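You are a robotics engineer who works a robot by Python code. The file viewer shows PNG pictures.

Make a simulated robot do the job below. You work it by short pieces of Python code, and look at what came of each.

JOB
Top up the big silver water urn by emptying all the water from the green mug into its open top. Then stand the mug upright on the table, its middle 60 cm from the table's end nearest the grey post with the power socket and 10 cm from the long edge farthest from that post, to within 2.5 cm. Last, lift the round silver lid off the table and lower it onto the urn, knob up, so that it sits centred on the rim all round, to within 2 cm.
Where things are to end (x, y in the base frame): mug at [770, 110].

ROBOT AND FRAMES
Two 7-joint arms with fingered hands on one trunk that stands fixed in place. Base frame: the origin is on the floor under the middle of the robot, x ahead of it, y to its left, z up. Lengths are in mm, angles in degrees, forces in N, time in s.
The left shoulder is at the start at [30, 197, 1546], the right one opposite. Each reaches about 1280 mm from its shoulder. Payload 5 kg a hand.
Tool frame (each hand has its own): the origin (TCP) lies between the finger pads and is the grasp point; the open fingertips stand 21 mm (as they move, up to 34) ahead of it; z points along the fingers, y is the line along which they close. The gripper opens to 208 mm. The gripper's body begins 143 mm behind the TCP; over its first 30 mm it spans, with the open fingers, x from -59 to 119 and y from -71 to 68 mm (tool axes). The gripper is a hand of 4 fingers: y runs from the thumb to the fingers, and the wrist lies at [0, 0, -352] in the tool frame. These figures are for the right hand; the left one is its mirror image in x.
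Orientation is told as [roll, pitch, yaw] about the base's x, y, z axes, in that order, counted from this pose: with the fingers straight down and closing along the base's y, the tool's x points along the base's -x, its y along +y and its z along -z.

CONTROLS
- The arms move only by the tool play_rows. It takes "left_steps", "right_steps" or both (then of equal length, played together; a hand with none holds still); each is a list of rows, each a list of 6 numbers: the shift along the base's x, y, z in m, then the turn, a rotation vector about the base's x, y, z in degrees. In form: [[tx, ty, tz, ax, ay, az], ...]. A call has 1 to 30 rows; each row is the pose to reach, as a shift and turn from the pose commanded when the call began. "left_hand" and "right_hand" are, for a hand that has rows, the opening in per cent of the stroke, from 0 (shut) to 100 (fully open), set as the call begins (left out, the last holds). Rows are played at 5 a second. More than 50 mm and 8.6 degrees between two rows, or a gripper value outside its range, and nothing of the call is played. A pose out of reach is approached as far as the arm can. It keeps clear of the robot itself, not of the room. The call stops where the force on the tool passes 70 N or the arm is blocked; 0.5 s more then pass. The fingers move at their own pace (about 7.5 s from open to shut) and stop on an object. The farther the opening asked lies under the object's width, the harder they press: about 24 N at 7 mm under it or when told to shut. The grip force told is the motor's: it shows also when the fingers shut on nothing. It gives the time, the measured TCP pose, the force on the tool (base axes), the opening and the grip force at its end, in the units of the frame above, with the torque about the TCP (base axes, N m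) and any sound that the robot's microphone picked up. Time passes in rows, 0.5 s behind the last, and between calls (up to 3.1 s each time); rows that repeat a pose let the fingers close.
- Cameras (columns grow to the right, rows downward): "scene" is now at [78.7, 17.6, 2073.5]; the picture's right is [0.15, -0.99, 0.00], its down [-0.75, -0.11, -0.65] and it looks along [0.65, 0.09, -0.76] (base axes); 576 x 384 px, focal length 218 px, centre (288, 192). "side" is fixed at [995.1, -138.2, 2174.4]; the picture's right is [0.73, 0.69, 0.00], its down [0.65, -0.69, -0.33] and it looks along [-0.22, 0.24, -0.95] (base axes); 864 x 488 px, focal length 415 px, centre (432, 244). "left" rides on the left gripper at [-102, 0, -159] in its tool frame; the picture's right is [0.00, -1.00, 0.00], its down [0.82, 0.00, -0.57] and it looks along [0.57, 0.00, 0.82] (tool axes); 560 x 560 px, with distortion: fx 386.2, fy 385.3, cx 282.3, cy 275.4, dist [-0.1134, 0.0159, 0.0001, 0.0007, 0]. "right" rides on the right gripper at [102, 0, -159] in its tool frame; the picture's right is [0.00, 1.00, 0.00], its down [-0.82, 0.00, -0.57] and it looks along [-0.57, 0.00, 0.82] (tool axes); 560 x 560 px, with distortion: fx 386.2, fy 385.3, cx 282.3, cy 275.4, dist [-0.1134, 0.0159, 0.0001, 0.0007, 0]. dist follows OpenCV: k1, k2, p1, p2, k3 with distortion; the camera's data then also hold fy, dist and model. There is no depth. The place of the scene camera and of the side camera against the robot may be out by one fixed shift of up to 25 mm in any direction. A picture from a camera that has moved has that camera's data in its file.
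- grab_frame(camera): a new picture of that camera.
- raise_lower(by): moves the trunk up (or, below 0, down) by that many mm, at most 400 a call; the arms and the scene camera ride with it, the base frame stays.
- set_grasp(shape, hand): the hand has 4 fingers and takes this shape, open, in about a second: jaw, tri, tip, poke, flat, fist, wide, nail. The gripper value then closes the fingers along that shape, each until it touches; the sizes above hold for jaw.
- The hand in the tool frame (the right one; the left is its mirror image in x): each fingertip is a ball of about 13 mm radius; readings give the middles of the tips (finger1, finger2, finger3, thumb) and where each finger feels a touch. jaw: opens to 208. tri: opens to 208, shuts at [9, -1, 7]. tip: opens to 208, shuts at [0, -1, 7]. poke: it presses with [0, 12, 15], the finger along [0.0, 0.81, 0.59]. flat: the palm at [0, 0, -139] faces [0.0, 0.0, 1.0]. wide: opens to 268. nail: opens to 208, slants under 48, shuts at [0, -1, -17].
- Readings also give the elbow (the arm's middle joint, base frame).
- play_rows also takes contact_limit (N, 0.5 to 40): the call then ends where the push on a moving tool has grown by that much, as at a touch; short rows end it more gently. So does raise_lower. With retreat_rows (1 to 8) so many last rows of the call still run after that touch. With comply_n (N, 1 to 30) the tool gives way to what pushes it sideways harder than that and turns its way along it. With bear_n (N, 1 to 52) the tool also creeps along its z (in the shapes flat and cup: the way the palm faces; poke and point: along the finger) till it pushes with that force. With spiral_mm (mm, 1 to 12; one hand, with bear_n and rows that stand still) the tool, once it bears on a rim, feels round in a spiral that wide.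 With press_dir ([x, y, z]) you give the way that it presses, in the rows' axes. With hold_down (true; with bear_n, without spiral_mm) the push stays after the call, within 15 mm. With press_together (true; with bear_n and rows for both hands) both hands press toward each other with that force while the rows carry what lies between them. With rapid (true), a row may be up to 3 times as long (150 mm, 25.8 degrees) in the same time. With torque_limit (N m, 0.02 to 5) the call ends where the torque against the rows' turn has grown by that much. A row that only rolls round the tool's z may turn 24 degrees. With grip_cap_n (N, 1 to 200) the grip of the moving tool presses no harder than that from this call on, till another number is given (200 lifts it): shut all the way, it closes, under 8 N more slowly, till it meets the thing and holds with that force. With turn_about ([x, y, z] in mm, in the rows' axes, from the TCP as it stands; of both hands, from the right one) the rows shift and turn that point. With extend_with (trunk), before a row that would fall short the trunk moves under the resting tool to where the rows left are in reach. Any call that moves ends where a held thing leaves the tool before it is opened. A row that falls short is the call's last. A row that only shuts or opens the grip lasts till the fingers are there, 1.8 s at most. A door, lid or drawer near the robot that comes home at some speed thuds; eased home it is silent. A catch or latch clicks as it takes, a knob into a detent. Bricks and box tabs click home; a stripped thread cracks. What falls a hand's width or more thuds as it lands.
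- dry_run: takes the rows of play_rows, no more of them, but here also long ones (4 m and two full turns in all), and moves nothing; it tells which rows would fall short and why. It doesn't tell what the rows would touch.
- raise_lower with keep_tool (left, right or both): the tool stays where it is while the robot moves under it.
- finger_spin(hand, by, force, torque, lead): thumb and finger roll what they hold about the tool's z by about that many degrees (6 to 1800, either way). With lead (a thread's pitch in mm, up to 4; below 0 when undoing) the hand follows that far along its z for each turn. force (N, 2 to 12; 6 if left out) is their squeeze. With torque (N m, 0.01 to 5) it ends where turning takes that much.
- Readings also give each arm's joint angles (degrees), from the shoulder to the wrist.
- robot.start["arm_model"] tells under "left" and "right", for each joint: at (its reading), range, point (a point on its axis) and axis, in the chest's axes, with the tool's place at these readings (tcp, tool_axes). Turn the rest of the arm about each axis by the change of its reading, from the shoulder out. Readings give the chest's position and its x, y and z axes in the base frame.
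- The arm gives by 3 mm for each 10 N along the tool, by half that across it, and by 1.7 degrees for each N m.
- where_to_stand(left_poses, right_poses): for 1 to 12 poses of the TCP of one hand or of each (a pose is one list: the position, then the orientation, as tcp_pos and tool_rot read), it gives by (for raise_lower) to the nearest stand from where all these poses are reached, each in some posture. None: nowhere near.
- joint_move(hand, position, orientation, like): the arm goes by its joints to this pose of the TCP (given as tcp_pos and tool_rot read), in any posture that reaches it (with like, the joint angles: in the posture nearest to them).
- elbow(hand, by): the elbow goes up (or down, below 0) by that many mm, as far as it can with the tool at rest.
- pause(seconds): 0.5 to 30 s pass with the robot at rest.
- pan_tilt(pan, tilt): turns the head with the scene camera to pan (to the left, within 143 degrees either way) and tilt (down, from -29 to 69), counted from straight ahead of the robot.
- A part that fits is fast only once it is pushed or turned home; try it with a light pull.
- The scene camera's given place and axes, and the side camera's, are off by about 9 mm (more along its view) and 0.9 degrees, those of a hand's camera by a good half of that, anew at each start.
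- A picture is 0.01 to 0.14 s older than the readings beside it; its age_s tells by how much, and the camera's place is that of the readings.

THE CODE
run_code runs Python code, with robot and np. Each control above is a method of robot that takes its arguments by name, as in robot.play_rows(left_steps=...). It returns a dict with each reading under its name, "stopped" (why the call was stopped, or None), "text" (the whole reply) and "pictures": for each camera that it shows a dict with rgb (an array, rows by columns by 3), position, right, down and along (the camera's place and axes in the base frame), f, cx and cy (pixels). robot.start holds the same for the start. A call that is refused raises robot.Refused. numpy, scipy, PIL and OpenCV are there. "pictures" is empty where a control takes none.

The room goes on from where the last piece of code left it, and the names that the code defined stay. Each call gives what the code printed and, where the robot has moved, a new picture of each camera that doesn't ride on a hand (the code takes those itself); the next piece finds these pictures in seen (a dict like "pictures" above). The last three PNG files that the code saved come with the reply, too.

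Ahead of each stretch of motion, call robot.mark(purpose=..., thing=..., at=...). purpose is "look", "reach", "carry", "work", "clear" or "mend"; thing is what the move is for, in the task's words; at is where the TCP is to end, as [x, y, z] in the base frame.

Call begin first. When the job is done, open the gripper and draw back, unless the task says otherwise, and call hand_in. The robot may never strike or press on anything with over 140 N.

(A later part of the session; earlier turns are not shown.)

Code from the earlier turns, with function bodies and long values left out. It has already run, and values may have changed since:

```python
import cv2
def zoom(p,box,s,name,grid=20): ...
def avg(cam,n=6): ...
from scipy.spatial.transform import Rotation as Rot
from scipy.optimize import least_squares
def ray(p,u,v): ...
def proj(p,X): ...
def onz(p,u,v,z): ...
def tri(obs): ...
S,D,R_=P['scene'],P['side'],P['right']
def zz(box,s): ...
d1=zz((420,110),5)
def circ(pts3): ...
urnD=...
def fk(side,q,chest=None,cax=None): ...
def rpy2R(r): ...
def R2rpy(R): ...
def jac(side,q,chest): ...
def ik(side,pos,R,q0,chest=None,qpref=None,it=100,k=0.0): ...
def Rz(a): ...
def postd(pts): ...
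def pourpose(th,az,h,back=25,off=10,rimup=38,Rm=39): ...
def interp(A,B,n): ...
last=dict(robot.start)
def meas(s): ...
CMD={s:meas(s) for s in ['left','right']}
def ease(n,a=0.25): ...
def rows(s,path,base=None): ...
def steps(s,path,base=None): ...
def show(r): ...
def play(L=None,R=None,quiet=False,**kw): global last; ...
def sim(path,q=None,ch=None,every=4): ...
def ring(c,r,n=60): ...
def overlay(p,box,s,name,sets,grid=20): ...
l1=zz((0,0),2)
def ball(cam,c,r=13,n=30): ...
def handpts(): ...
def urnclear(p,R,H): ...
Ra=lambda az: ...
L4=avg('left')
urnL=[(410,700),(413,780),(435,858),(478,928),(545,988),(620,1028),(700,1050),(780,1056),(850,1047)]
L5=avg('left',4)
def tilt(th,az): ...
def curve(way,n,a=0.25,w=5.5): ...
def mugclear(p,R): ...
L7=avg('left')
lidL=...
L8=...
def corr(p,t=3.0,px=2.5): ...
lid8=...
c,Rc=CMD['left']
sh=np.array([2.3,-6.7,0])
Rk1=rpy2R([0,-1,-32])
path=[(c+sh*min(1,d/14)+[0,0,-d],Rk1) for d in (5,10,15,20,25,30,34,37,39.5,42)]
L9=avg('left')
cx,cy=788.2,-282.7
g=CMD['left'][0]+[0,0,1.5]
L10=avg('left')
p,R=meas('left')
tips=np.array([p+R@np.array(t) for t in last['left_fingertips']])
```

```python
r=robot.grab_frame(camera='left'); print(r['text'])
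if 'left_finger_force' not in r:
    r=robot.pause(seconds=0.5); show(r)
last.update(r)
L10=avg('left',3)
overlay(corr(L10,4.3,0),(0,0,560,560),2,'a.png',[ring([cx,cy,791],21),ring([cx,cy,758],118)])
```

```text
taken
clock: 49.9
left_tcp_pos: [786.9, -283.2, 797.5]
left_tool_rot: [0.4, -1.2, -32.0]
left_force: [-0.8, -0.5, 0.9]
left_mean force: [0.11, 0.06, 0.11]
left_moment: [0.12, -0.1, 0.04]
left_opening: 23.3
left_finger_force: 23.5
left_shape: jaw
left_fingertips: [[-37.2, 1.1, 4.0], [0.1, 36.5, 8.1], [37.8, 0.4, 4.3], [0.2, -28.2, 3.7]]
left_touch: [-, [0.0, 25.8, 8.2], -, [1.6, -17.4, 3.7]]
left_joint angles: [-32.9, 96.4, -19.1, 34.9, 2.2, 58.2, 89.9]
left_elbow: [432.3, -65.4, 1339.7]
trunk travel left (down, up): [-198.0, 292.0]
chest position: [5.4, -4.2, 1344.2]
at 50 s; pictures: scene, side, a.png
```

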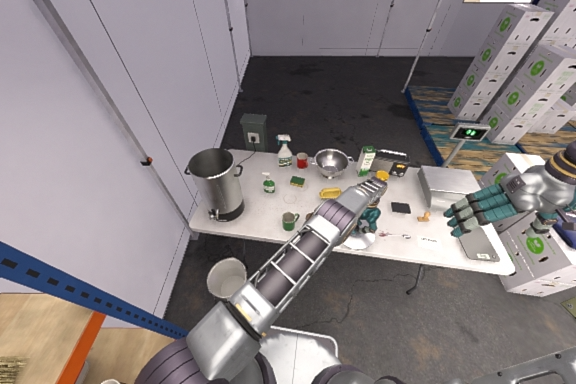

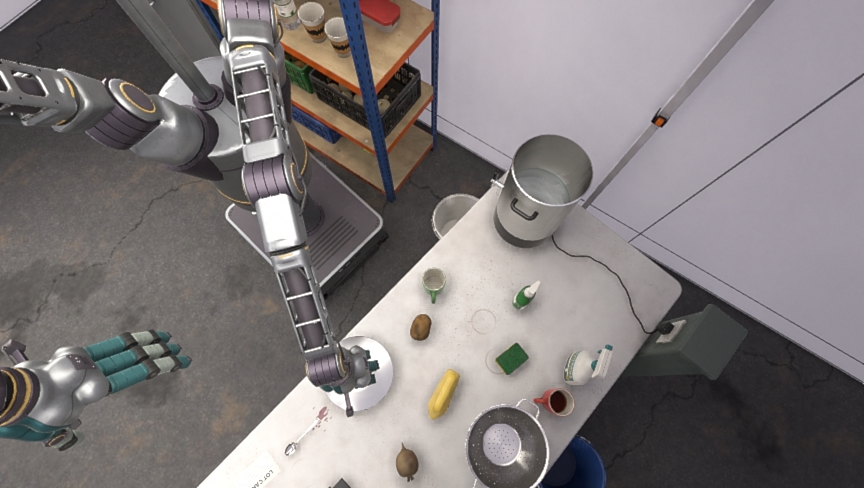

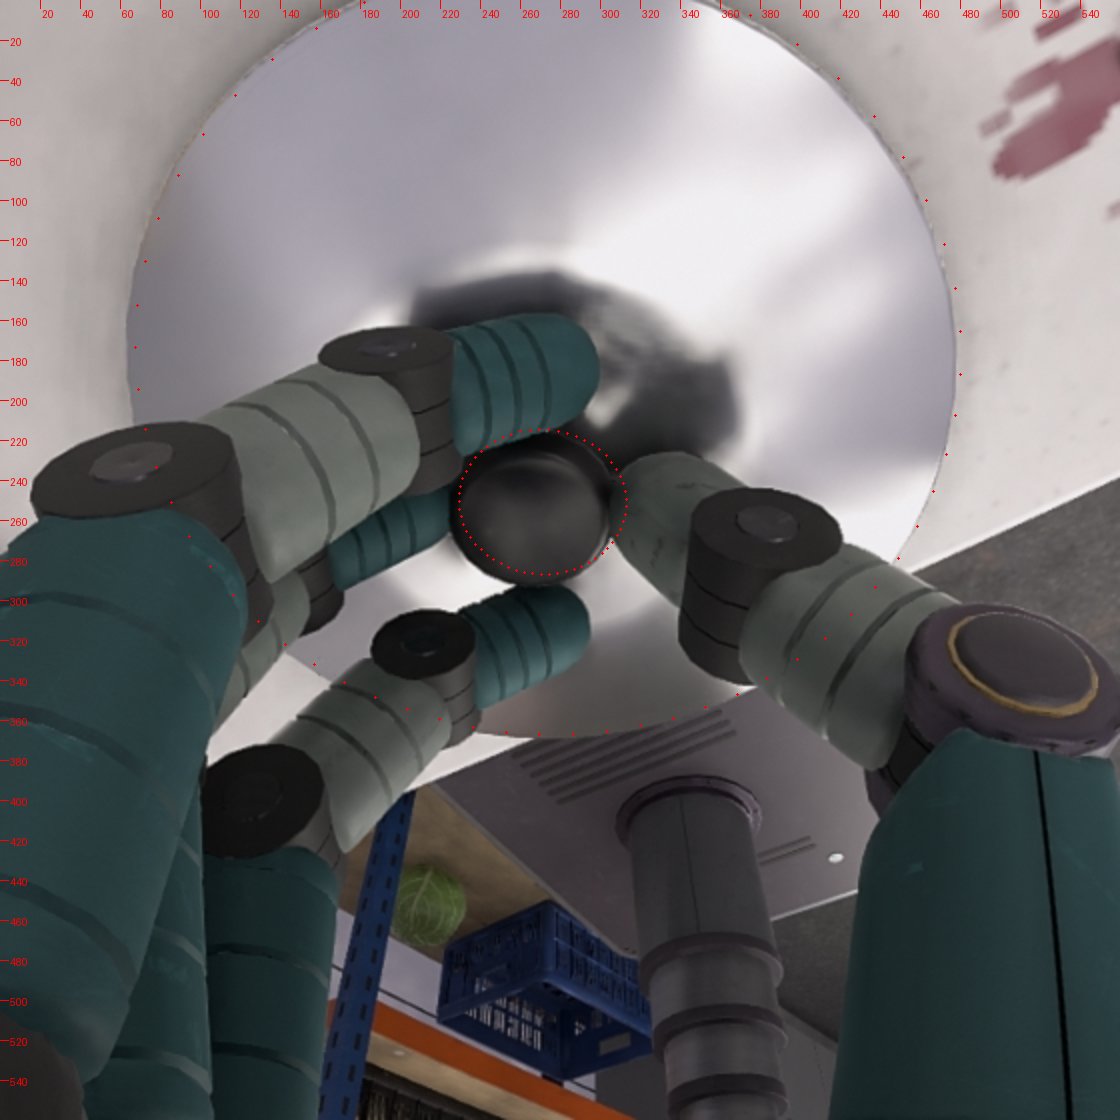

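```python
GP=meas('left')
robot.mark(purpose='carry',thing='round silver lid',at=[843,520,1170])
c,Rc=CMD['left']
path=curve([(c,Rc),(c+[0,3,35],Rc),(c+[4,20,95],rpy2R([0,-1,-31]))],8,0.45)
r=play(path)
L11=avg('left',3); D11=avg('side',3)
p,R=meas('left')
lidT=lambda X:(X-GP[0])@GP[1]   # into tool frame
LC=np.array([789.3,-280.7,758.])
sets=[lidT(ring([LC[0],LC[1],791],21))@R.T+p,lidT(ring(LC,118))@R.T+p]
overlay(corr(L11,4.3,0),(0,0,560,560),2,'a.png',sets)
overlay(D11,(270,280,450,450),5,'b.png',sets[1:])
```

```text
clock: 52.0
left_tcp_pos: [793.2, -264.8, 891.7]
left_tool_rot: [0.0, -1.1, -30.9]
left_force: [-0.2, 1.3, -2.2]
left_moment: [0.01, -0.01, -0.01]
left_opening: 18.1
left_finger_force: 23.6
left_shape: jaw
left_fingertips: [[-37.8, -1.9, 4.4], [-0.1, 37.5, 9.9], [36.9, -2.2, 3.7], [0.0, -27.8, 3.9]]
left_touch: [-, [0.5, 27.8, 9.5], -, [0.8, -15.0, 5.0]]
left_joint angles: [-34.8, 85.8, -19.1, 44.9, 2.4, 59.1, 89.2]
left_elbow: [433.8, -50.5, 1431.0]
left joints allow a turn about the tool's z of: [280.0, -90.0]
trunk travel left (down, up): [-198.0, 292.0]
chest position: [5.8, -4.2, 1344.1]
at 52 s; pictures: scene, side, a.png, b.png
```

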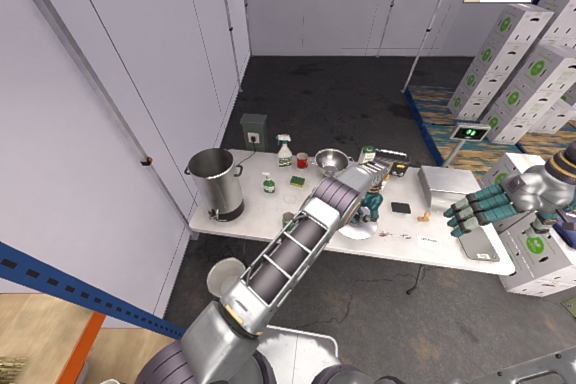

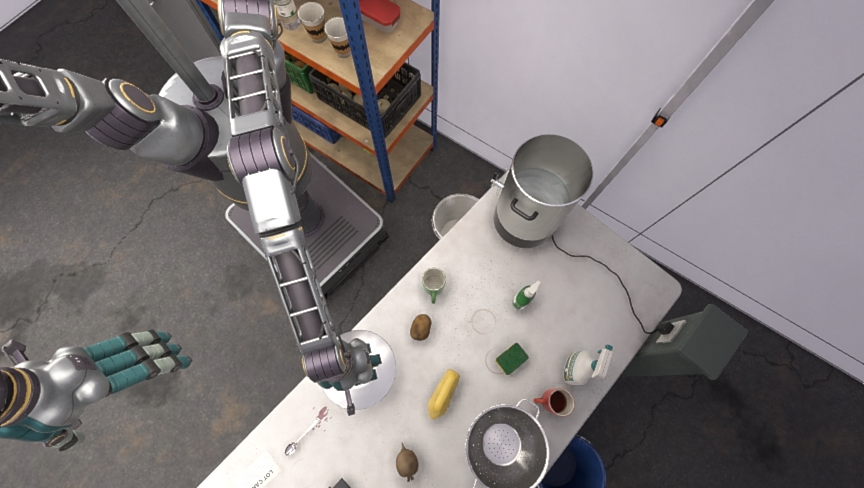

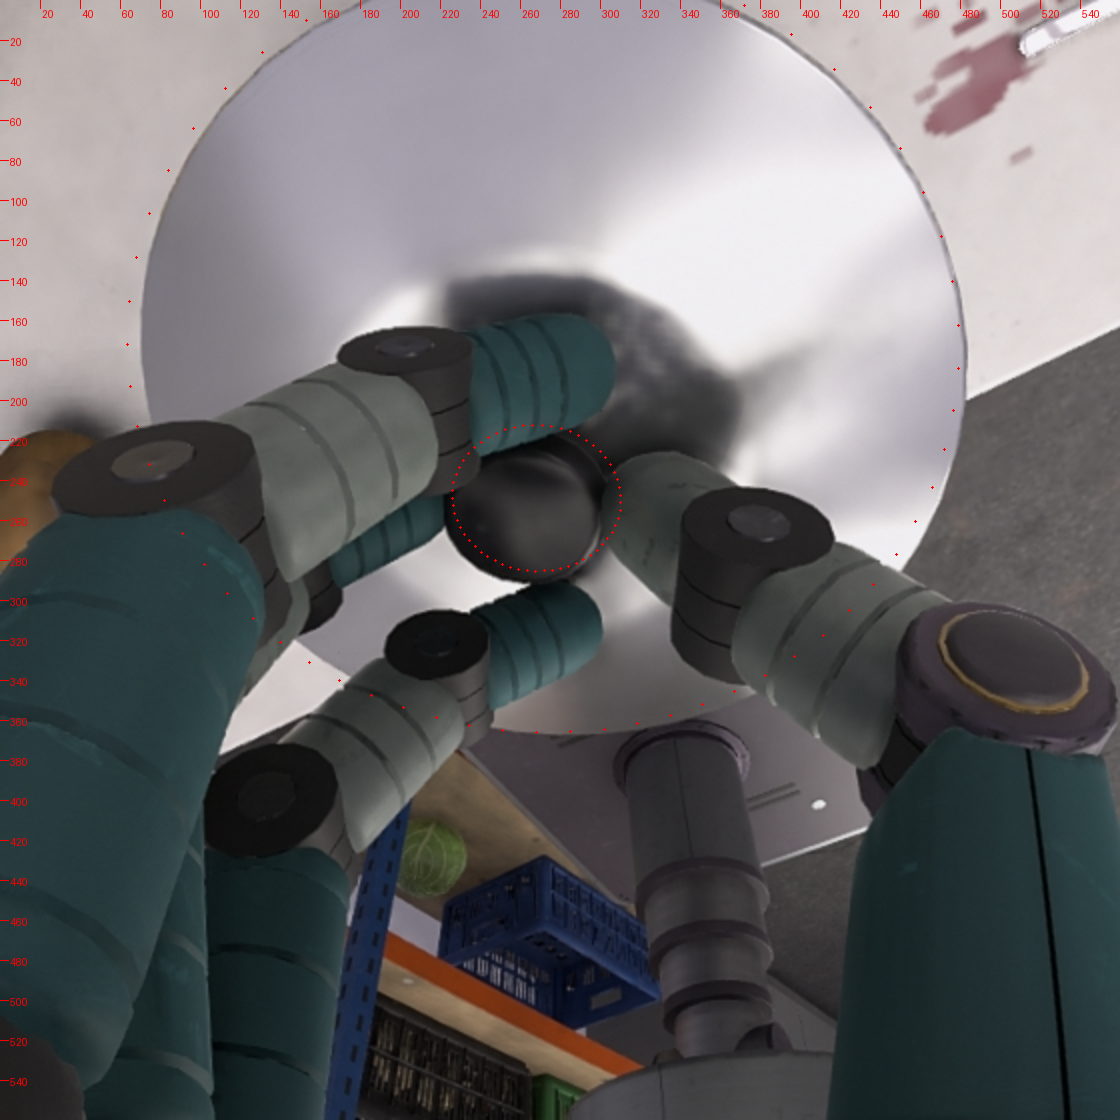

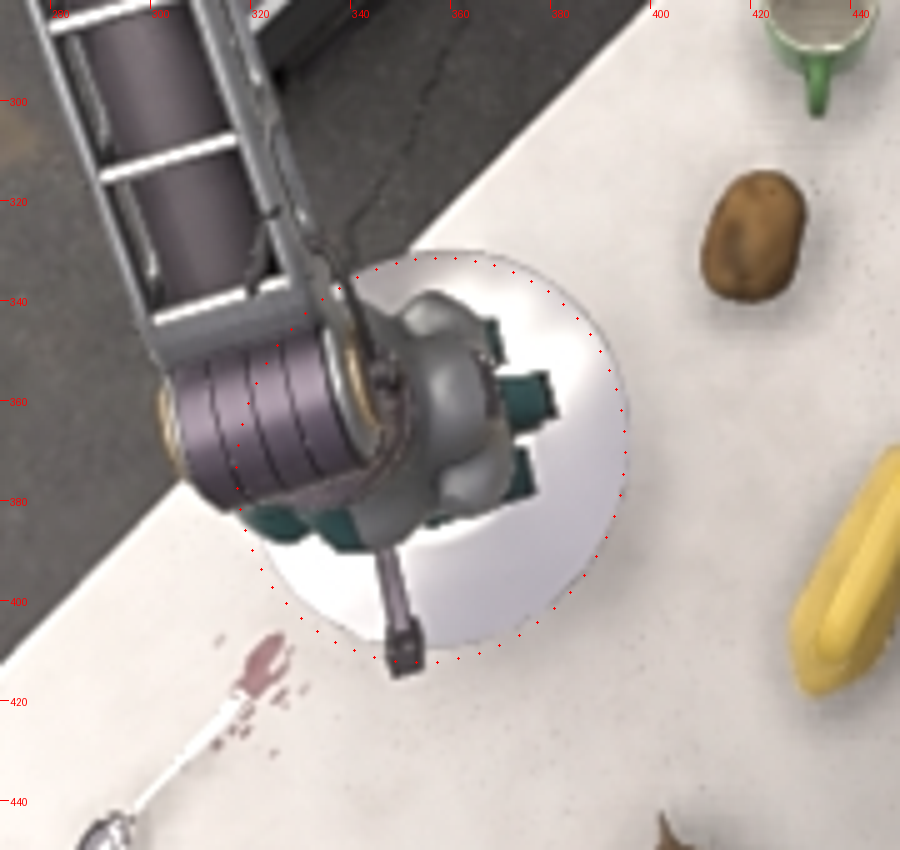

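```python
from scipy.ndimage import map_coordinates
def toolcam(pic):
    q=dict(pic); q['position']=np.array([-102,-4.3,-159.]); q['right']=np.array([0,-1.,0]); a=np.radians(35)
    q['down']=np.array([np.cos(a),0,-np.sin(a)]); q['along']=np.array([np.sin(a),0,np.cos(a)]); return q
p,R=meas('left'); print((L11['position']-p)@R, (L11['along']@R)*1000)
def circ3(x,r=118,n=180):
    Rr=Rot.from_euler('xy',x[3:5],degrees=True).as_matrix(); return ring([0,0,0],r,n)@Rr.T+x[:3]
def fitlid(pic,pts2,knob,x0=(0,0,40,0,0)):
    cam=toolcam(pic); rays=np.array([ray(cam,*q) for q in pts2])
    def res(x):
        n=Rot.from_euler('xy',x[3:5],degrees=True).apply([0,0,1])
        t=((x[:3]-cam['position'])@n)/(rays@n); X=cam['position']+rays*t[:,None]
        e=np.linalg.norm(X-x[:3],axis=1)-118
        if knob is not None: e=np.r_[e,(proj(cam,x[:3]-n*33)[0]-knob)*1.0]
        return e
    s=least_squares(res,np.array(x0,float)); return s.x,round(s.fun.std(),2)
lid10=[(340,0),(230,75),(165,175),(127,330),(133,425),(285,652),(350,695),(480,732),(560,738),(670,724),(915,548),(955,360),(930,200),(860,85),(745,2)]
lid11=[(340,0),(240,72),(172,180),(141,325),(150,420),(297,640),(360,685),(495,728),(580,735),(690,720),(930,568),(968,370),(940,205),(860,85),(725,2)]
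for nm,pic,pt,kn in [('on table',L10,lid10,(533,508)),('lifted',L11,lid11,(526,506))]:
    print(nm,fitlid(pic,np.array(pt)/2,None),fitlid(pic,np.array(pt)/2,np.array(kn)/2))
x11=fitlid(L11,np.array(lid11)/2,np.array([526,506])/2)[0]; x10=fitlid(L10,np.array(lid10)/2,np.array([533,508])/2)[0]
overlay(toolcam(L11),(0,0,560,560),2,'a.png',[circ3(x11)])
print('true down in tool at grasp',(np.array([0,0,-1])@GP[1])*57.3)
```

```text
[-100.8    1.2 -157.9] [573.1  -2.8 819.4]
on table (array([-1.3,  2.8, 35.8,  1. ,  1.8]), np.float64(1.04)) (array([-1. ,  2.9, 35.5,  1. ,  1.5]), np.float64(0.98))
lifted (array([ 0.4,  3.2, 34.3,  5.8, -0.7]), np.float64(1.47)) (array([-1. ,  2.5, 35.9,  5.2,  0.9]), np.float64(1.53))
true down in tool at grasp [ 1.2 -0.4 57.3]
at 52 s; pictures: a.png
```

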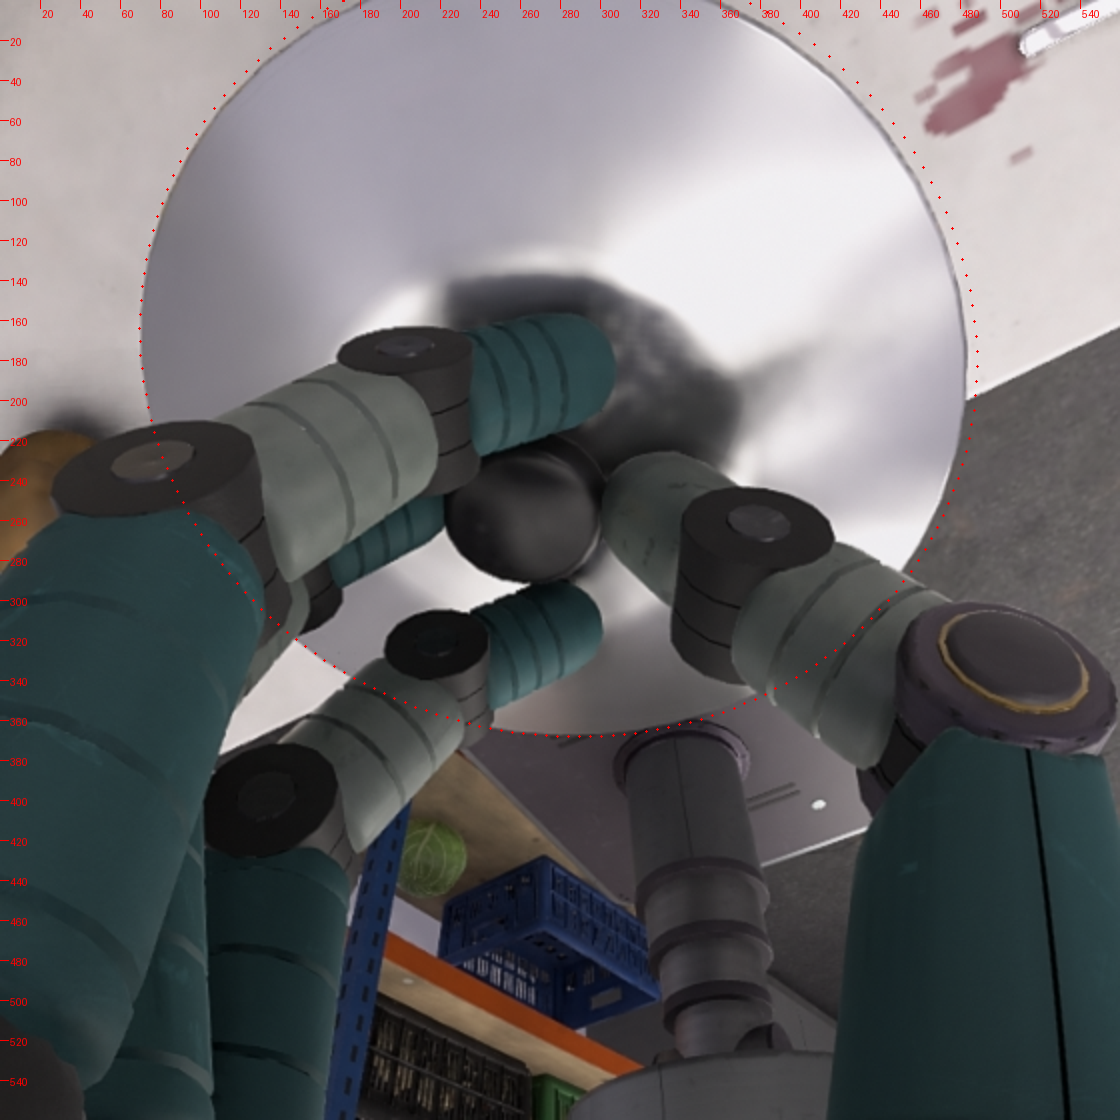

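```python
def autolid(pic,x0,dbg=None):
    cam=toolcam(pic); g=cv2.GaussianBlur(pic['rgb'].astype(float),(0,0),0.7); x=np.array(x0,float)
    for W in (8,4):
        C=proj(cam,circ3(x)); out=[]
        for i in range(1,len(C)-1):
            u,v=C[i]
            if v<4 or (u<150 and 205<v<322) or (185<u<252 and v>330) or (u>350 and v>283): continue
            t=C[i+1]-C[i-1]; n=np.array([t[1],-t[0]]); n/=np.linalg.norm(n)
            if n@(C[i]-C.mean(0))<0: n=-n
            s=np.arange(-W,W+.01,0.25); P_=C[i]+s[:,None]*n
            pr=np.stack([map_coordinates(g[:,:,k],[P_[:,1]-.5,P_[:,0]-.5],order=1,mode='nearest') for k in range(3)],1)
            gr=np.linalg.norm(np.gradient(pr,axis=0),axis=1)
            if gr.max()>1.2:
                j=gr.argmax(); m=(gr>0.5*gr.max())&(abs(s-s[j])<3.5); out.append(C[i]+np.average(s[m],weights=gr[m])*n)
        out=np.array(out); x,e=fitlid(pic,out,None,x)
        C=proj(cam,circ3(x,n=2000)); d=np.linalg.norm(out[:,None]-C[None],axis=2).min(1); out=out[d<1.5]; x,e=fitlid(pic,out,None,x)
    return x,e,len(out)
x10=autolid(L10,x10); x11=autolid(L11,x11); print(x10,x11); x10=x10[0]; x11=x11[0]
overlay(toolcam(L11),(0,0,560,560),2,'a.png',[circ3(x11)])
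for z in [1124,1127,1130]: print(z,circ([onz(corr(L4,4.3,0),*l1(*q),z) for q in urnL]),circ([onz(D,*d1(*q),z) for q in urnD]))
overlay(corr(L5,4.3,0),(0,0,560,560),2,'b.png',[ring([843,520,1127],114.5,120)])
```

```text
(array([ 2.1,  4.4, 37.6,  1.5,  1.1]), np.float64(0.44), 91) (array([ 1.5,  3.6, 38.2,  4.7,  0.5]), np.float64(0.21), 95)
1124 [845.  518.7 117.1   0.5] [842.9 525.9 114.4   1. ]
1127 [843.2 519.  115.7   0.5] [843.4 524.  114.    1. ]
1130 [841.4 519.2 114.4   0.4] [843.8 522.1 113.7   1. ]
at 52 s; pictures: a.png, b.png
```

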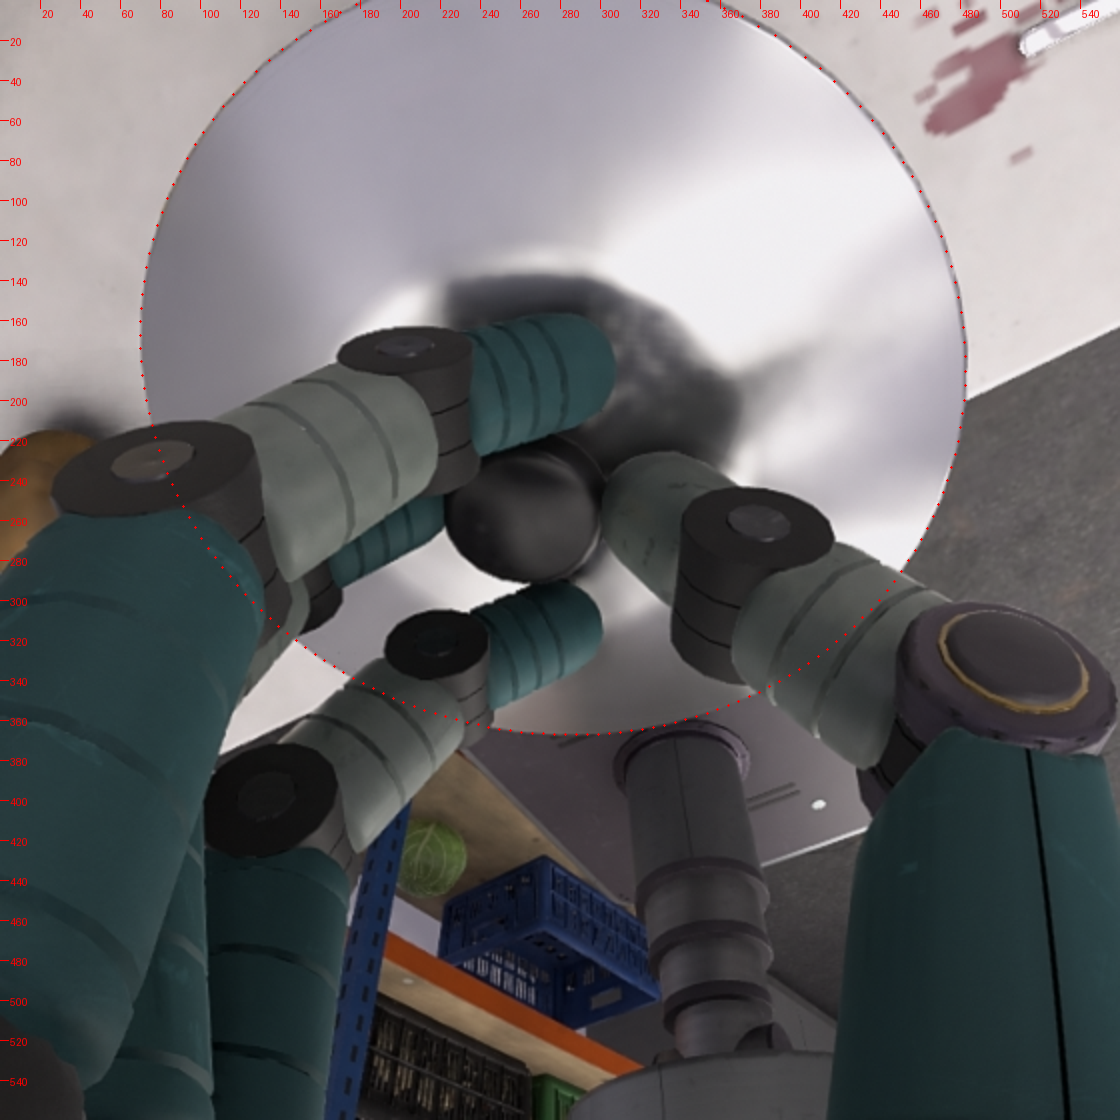

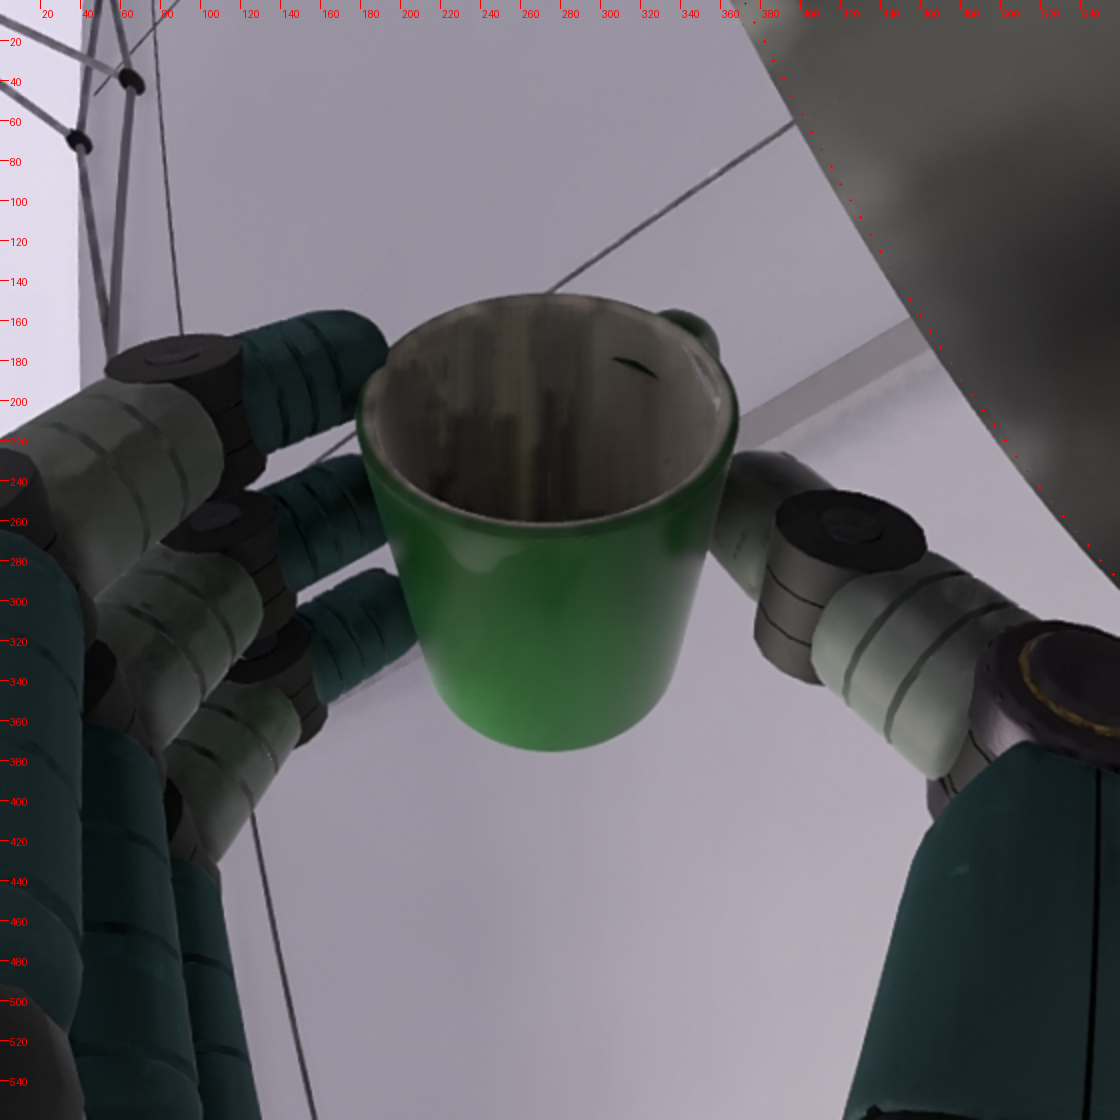

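```python
URN=np.array([842.5,520,1129.])
XL=np.array([1.0,3.6,38,4.0,0.6])
def lidpose(C,az,x=None):
    x=XL if x is None else x
    R=rpy2R([0,0,az])@Rot.from_euler('xy',x[3:5],degrees=True).as_matrix().T
    return np.array(C,float)-R@x[:3],R
way=[CMD['left'],lidpose([812,-130,1015],-22),lidpose([828,90,1152],-7),lidpose([837,290,1187],6),lidpose([842,475,1182],16),lidpose([842.5,520,1160],18)]
pL=curve(way,30,0.25); print(steps('left',pL)); q=sim(pL,every=3)
LP=np.r_[np.c_[circ3(XL,n=40),np.ones(40)*3],np.c_[circ3(XL+[0,-1,16,0,0],108,40),np.ones(40)]]
print([urnclear(p,R,LP) for p,R in pL])
print(robot.dry_run(left_steps=rows('left',pL))['text'])
```

```text
(np.float64(37.0), np.float64(2.4))
0 [ 792.2 -260.3  895.3] [-34.3  86.1 -19.2  44.3   2.3  59.6  88.9] 0.0 elbow [ 435.1  -55.  1426.7] 290
3 [ 797.3 -231.2  941.5] [-35.2  80.8 -20.7  49.3   1.8  60.2  90. ] 0.0 elbow [ 430.1  -44.6 1470.4] 290
6 [ 806.3 -169.4 1019.7] [-36.   72.4 -23.5  56.    0.9  62.1  91.5] 0.0 elbow [ 419.   -17.7 1536.2] 290
9 [ 815.1  -87.3 1093.8] [-34.7  63.8 -26.1  61.4   0.6  64.4  91.8] 0.0 elbow [ 408.1   26.8 1593.2] 290
12 [ 822.4    4.1 1155.9] [-32.1  56.9 -28.8  63.8   0.4  67.5  91.6] 0.0 elbow [ 398.4   75.3 1632.1] 288
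15 [ 829.2  106.4 1195.9] [-27.9  52.1 -31.5  64.2   0.4  70.2  91. ] 0.0 elbow [ 394.3  124.4 1652.2] 282
18 [ 835.1  214.  1219.2] [-22.2  49.3 -33.8  62.1   0.9  72.8  90.1] 0.0 elbow [ 397.1  172.3 1655.5] 270
21 [ 839.8  324.2 1224.5] [-14.6  48.9 -35.4  57.4   2.2  75.3  88.4] 0.0 elbow [ 408.   221.  1641.1] 254
24 [ 843.4  431.1 1221.7] [ -5.6  50.9 -36.   48.8   4.1  79.1  86.4] 0.0 elbow [ 424.4  272.4 1608.1] 235
27 [ 844.8  501.3 1205.9] [  1.5  54.1 -35.7  40.8   5.8  81.8  85. ] 0.0 elbow [ 437.4  310.9 1570.7] 220
29 [ 845.   514.2 1197.7] [  2.9  54.9 -35.6  39.5   6.2  81.9  84.8] 0.0 elbow [ 440.1  318.4 1561.6] 217
[547, 541, 530, 508, 483, 454, 423, 392, 360, 329, 298, 268, 239, 209, 179, 151, 126, 103, 85, 59, 42, 41, 40, 39, 38, 36, 31, 22, 16, 14]
every row is in reach
left fingertips at the last pose, as now bent (base frame): [[882.0, 524.0, 1194.0], [834.0, 550.0, 1191.0], [811.0, 501.0, 1193.0], [854.0, 488.0, 1192.0]]
at 52 s; pictures: scene, side
```

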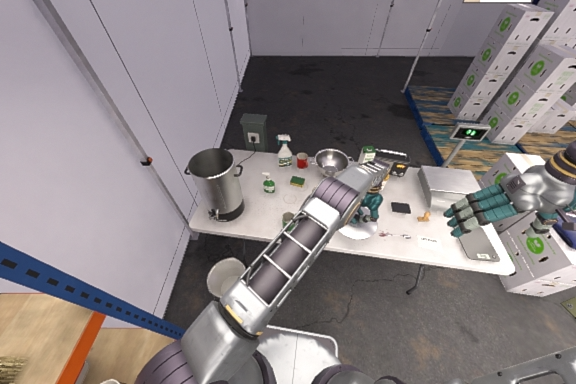

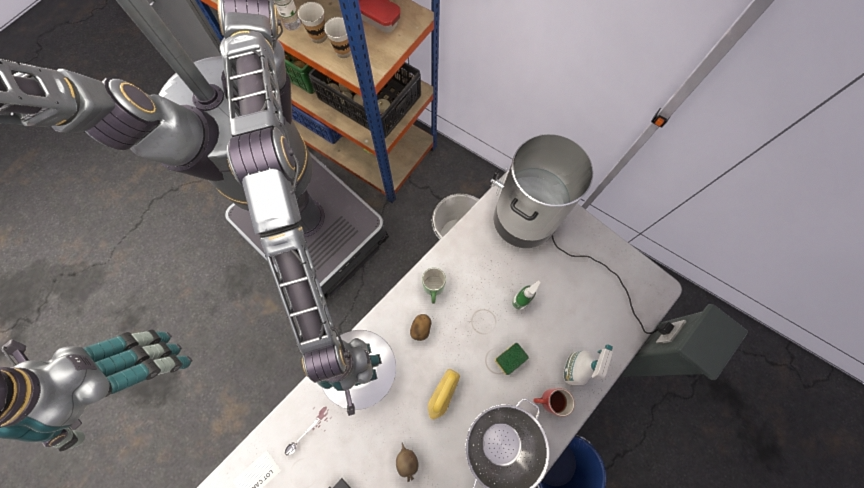

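```python
way[-1]=lidpose([842.5,520,1163],18)
pL=curve(way,28,0.25); print(steps('left',pL))
r=play(pL)
L12=avg('left',4); D12=avg('side',4); S12=avg('scene',4)
x12=autolid(L12,x11); print(x12); x12=x12[0]
p,R=meas('left'); W=circ3(x12,n=90)@R.T+p; print('lid centre',p+R@x12[:3],'z range',W[:,2].min(),W[:,2].max())
overlay(corr(L12,4.3,0),(0,0,560,560),2,'a.png',[W])
overlay(D12,(470,90,630,260),6,'b.png',[W,ring(URN,114)])
overlay(S12,(160,110,280,240),8,'c.png',[W,ring(URN,114)])
```

```text
(np.float64(39.6), np.float64(2.6))
clock: 58.2
left_tcp_pos: [846.0, 512.8, 1199.6]
left_tool_rot: [4.2, -0.7, 17.4]
left_force: [-0.4, -0.1, -2.7]
left_moment: [0.0, -0.03, -0.01]
left_opening: 14.7
left_finger_force: 23.9
left_shape: jaw
left_fingertips: [[-36.6, -3.2, 4.0], [-0.2, 36.6, 9.3], [37.5, -3.2, 4.2], [-0.3, -28.6, 6.3]]
left_touch: [-, [-0.3, 25.7, 9.0], -, [0.9, -16.5, 5.7]]
left_joint angles: [1.7, 53.4, -35.3, 41.9, 5.2, 81.0, 84.9]
left_elbow: [434.6, 319.8, 1573.5]
left joints allow a turn about the tool's z of: [270.0, -90.0]
trunk travel left (down, up): [-198.0, 292.0]
chest position: [6.1, -0.1, 1344.7]
(array([ 0.6,  3.5, 39.4,  1.3,  1. ]), np.float64(0.29), 95)
lid centre [ 843.9  518.9 1160.6] z range 1154.6309165400642 1166.4749120577376
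at 58 s; pictures: scene, side, a.png, b.png, c.png
```

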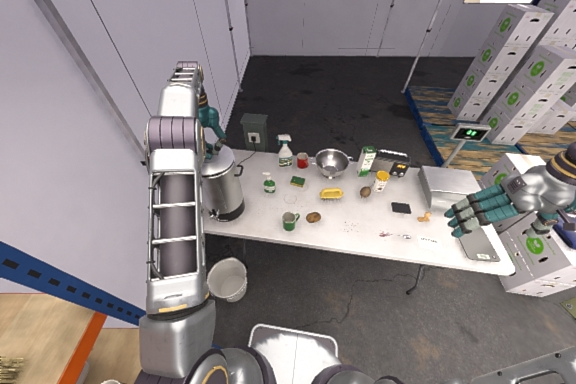

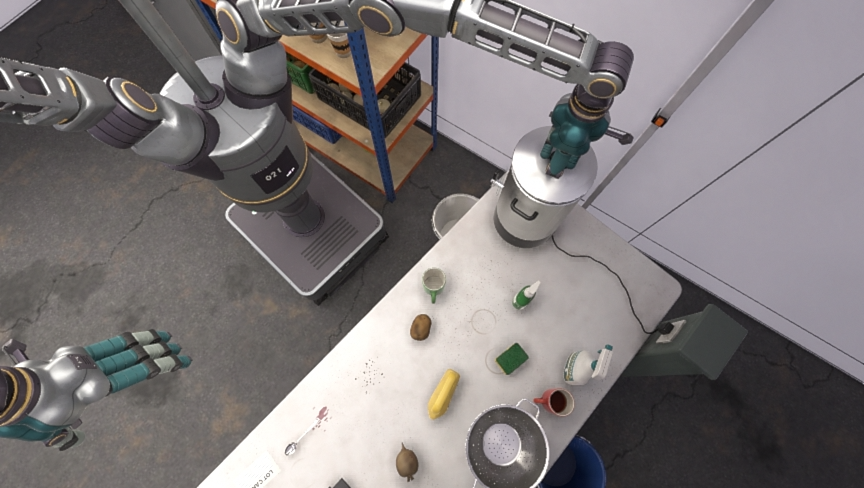

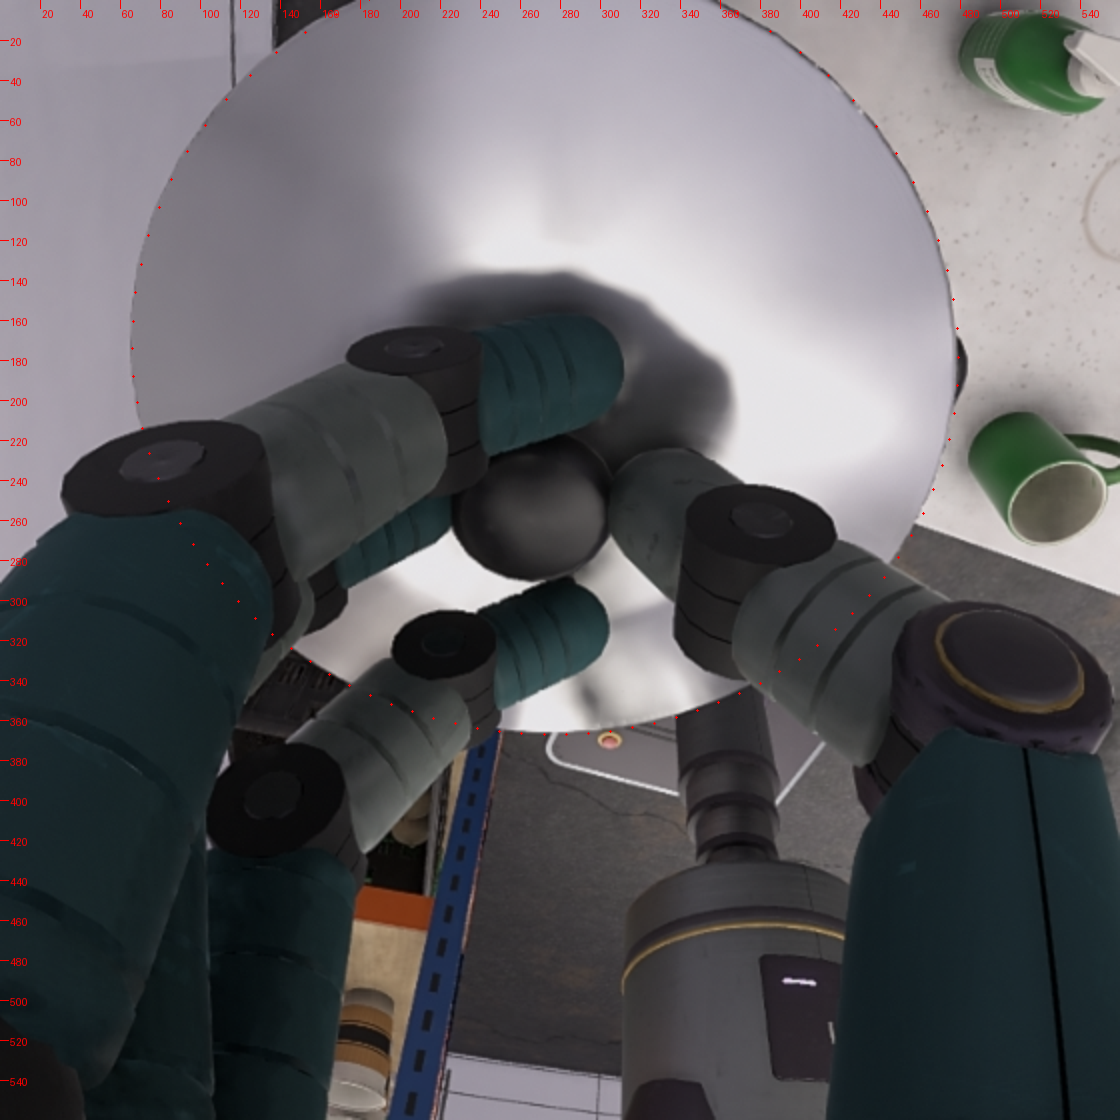

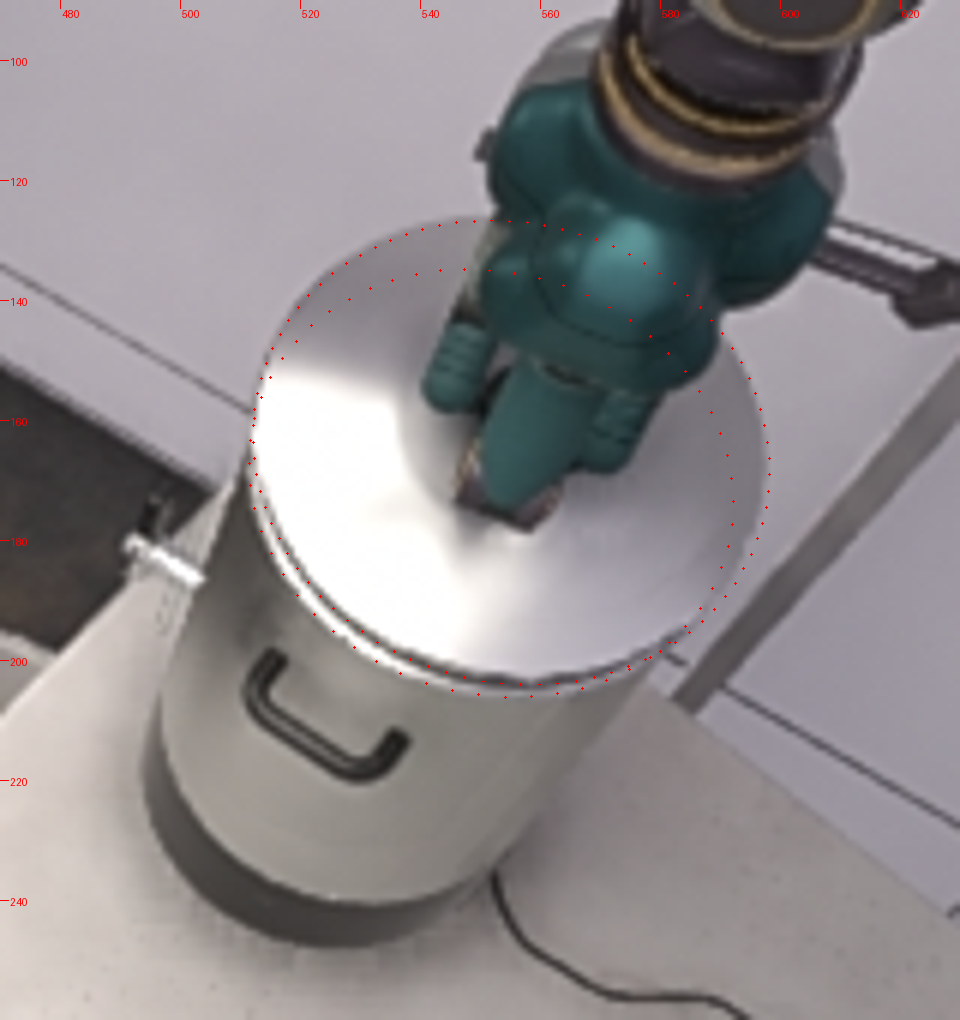

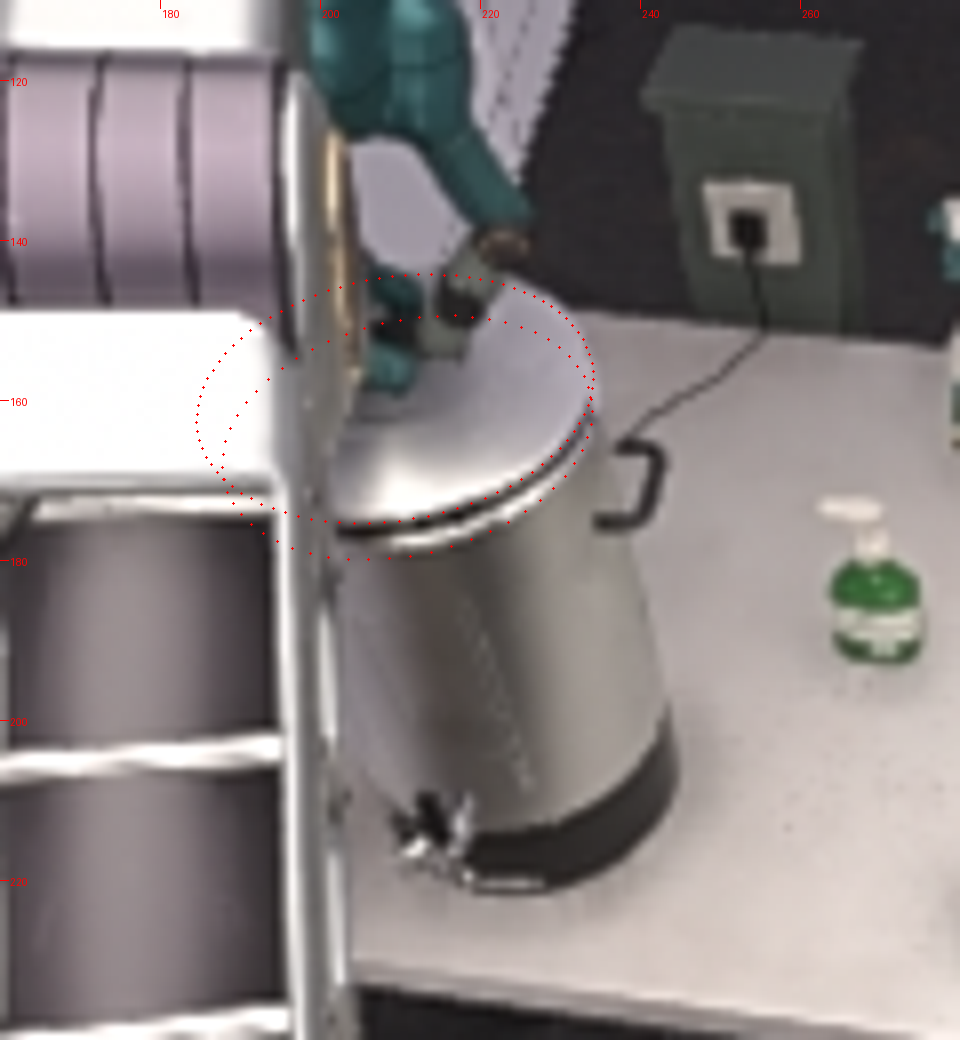

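```python
XL=np.array([0.6,3.5,39.4,1.0,1.0])
A=lidpose([843.5,521,1151],18)
path=interp(CMD['left'],A,3)+[lidpose([843.5,521,z],18) for z in (1147,1143,1140,1137,1134.5,1132,1129.5,1127)]
r=play(path,contact_limit=4)
L13=avg('left',4); D13=avg('side',4); S13=avg('scene',4)
x13=autolid(L13,x12); print(x13); x13=x13[0]
p,R=meas('left'); W=circ3(x13,n=90)@R.T+p; print('lid centre',p+R@x13[:3],'z range',W[:,2].min(),W[:,2].max())
overlay(corr(L13,4.3,0),(0,0,560,560),2,'a.png',[W])
overlay(D13,(470,90,630,260),6,'b.png',[ring(URN,114)])
overlay(S13,(160,110,280,240),8,'c.png',[])
```

```text
clock: 60.6
left_tcp_pos: [845.7, 516.2, 1177.6]
left_tool_rot: [1.4, -1.1, 18.1]
left_force: [-0.6, 0.9, 0.0]
left_moment: [-0.02, -0.02, -0.01]
left_opening: 14.7
left_finger_force: 23.8
left_shape: jaw
left_fingertips: [[-36.6, -3.2, 4.0], [-0.2, 36.6, 9.3], [37.5, -3.2, 4.2], [-0.3, -28.6, 6.3]]
left_touch: [-, [-0.5, 26.8, 8.9], -, [1.2, -16.7, 6.1]]
left_joint angles: [3.1, 52.6, -34.0, 45.1, 7.0, 77.6, 83.9]
left_elbow: [429.1, 331.6, 1576.7]
left joints allow a turn about the tool's z of: [270.0, -100.0]
trunk travel left (down, up): [-198.0, 292.0]
chest position: [6.0, 0.1, 1344.7]
stopped in row 9 (left hand): the force on the tool changed by as much as was asked; the commanded pose now lies on the row's line, as far along as the tool got
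(array([ 0.7,  3.8, 39.1,  1.6,  1.4]), np.float64(0.27), 98)
lid centre [ 844.3  520.7 1138.6] z range 1137.871657201819 1139.3066143553694
at 61 s; pictures: scene, side, a.png, b.png, c.png
```

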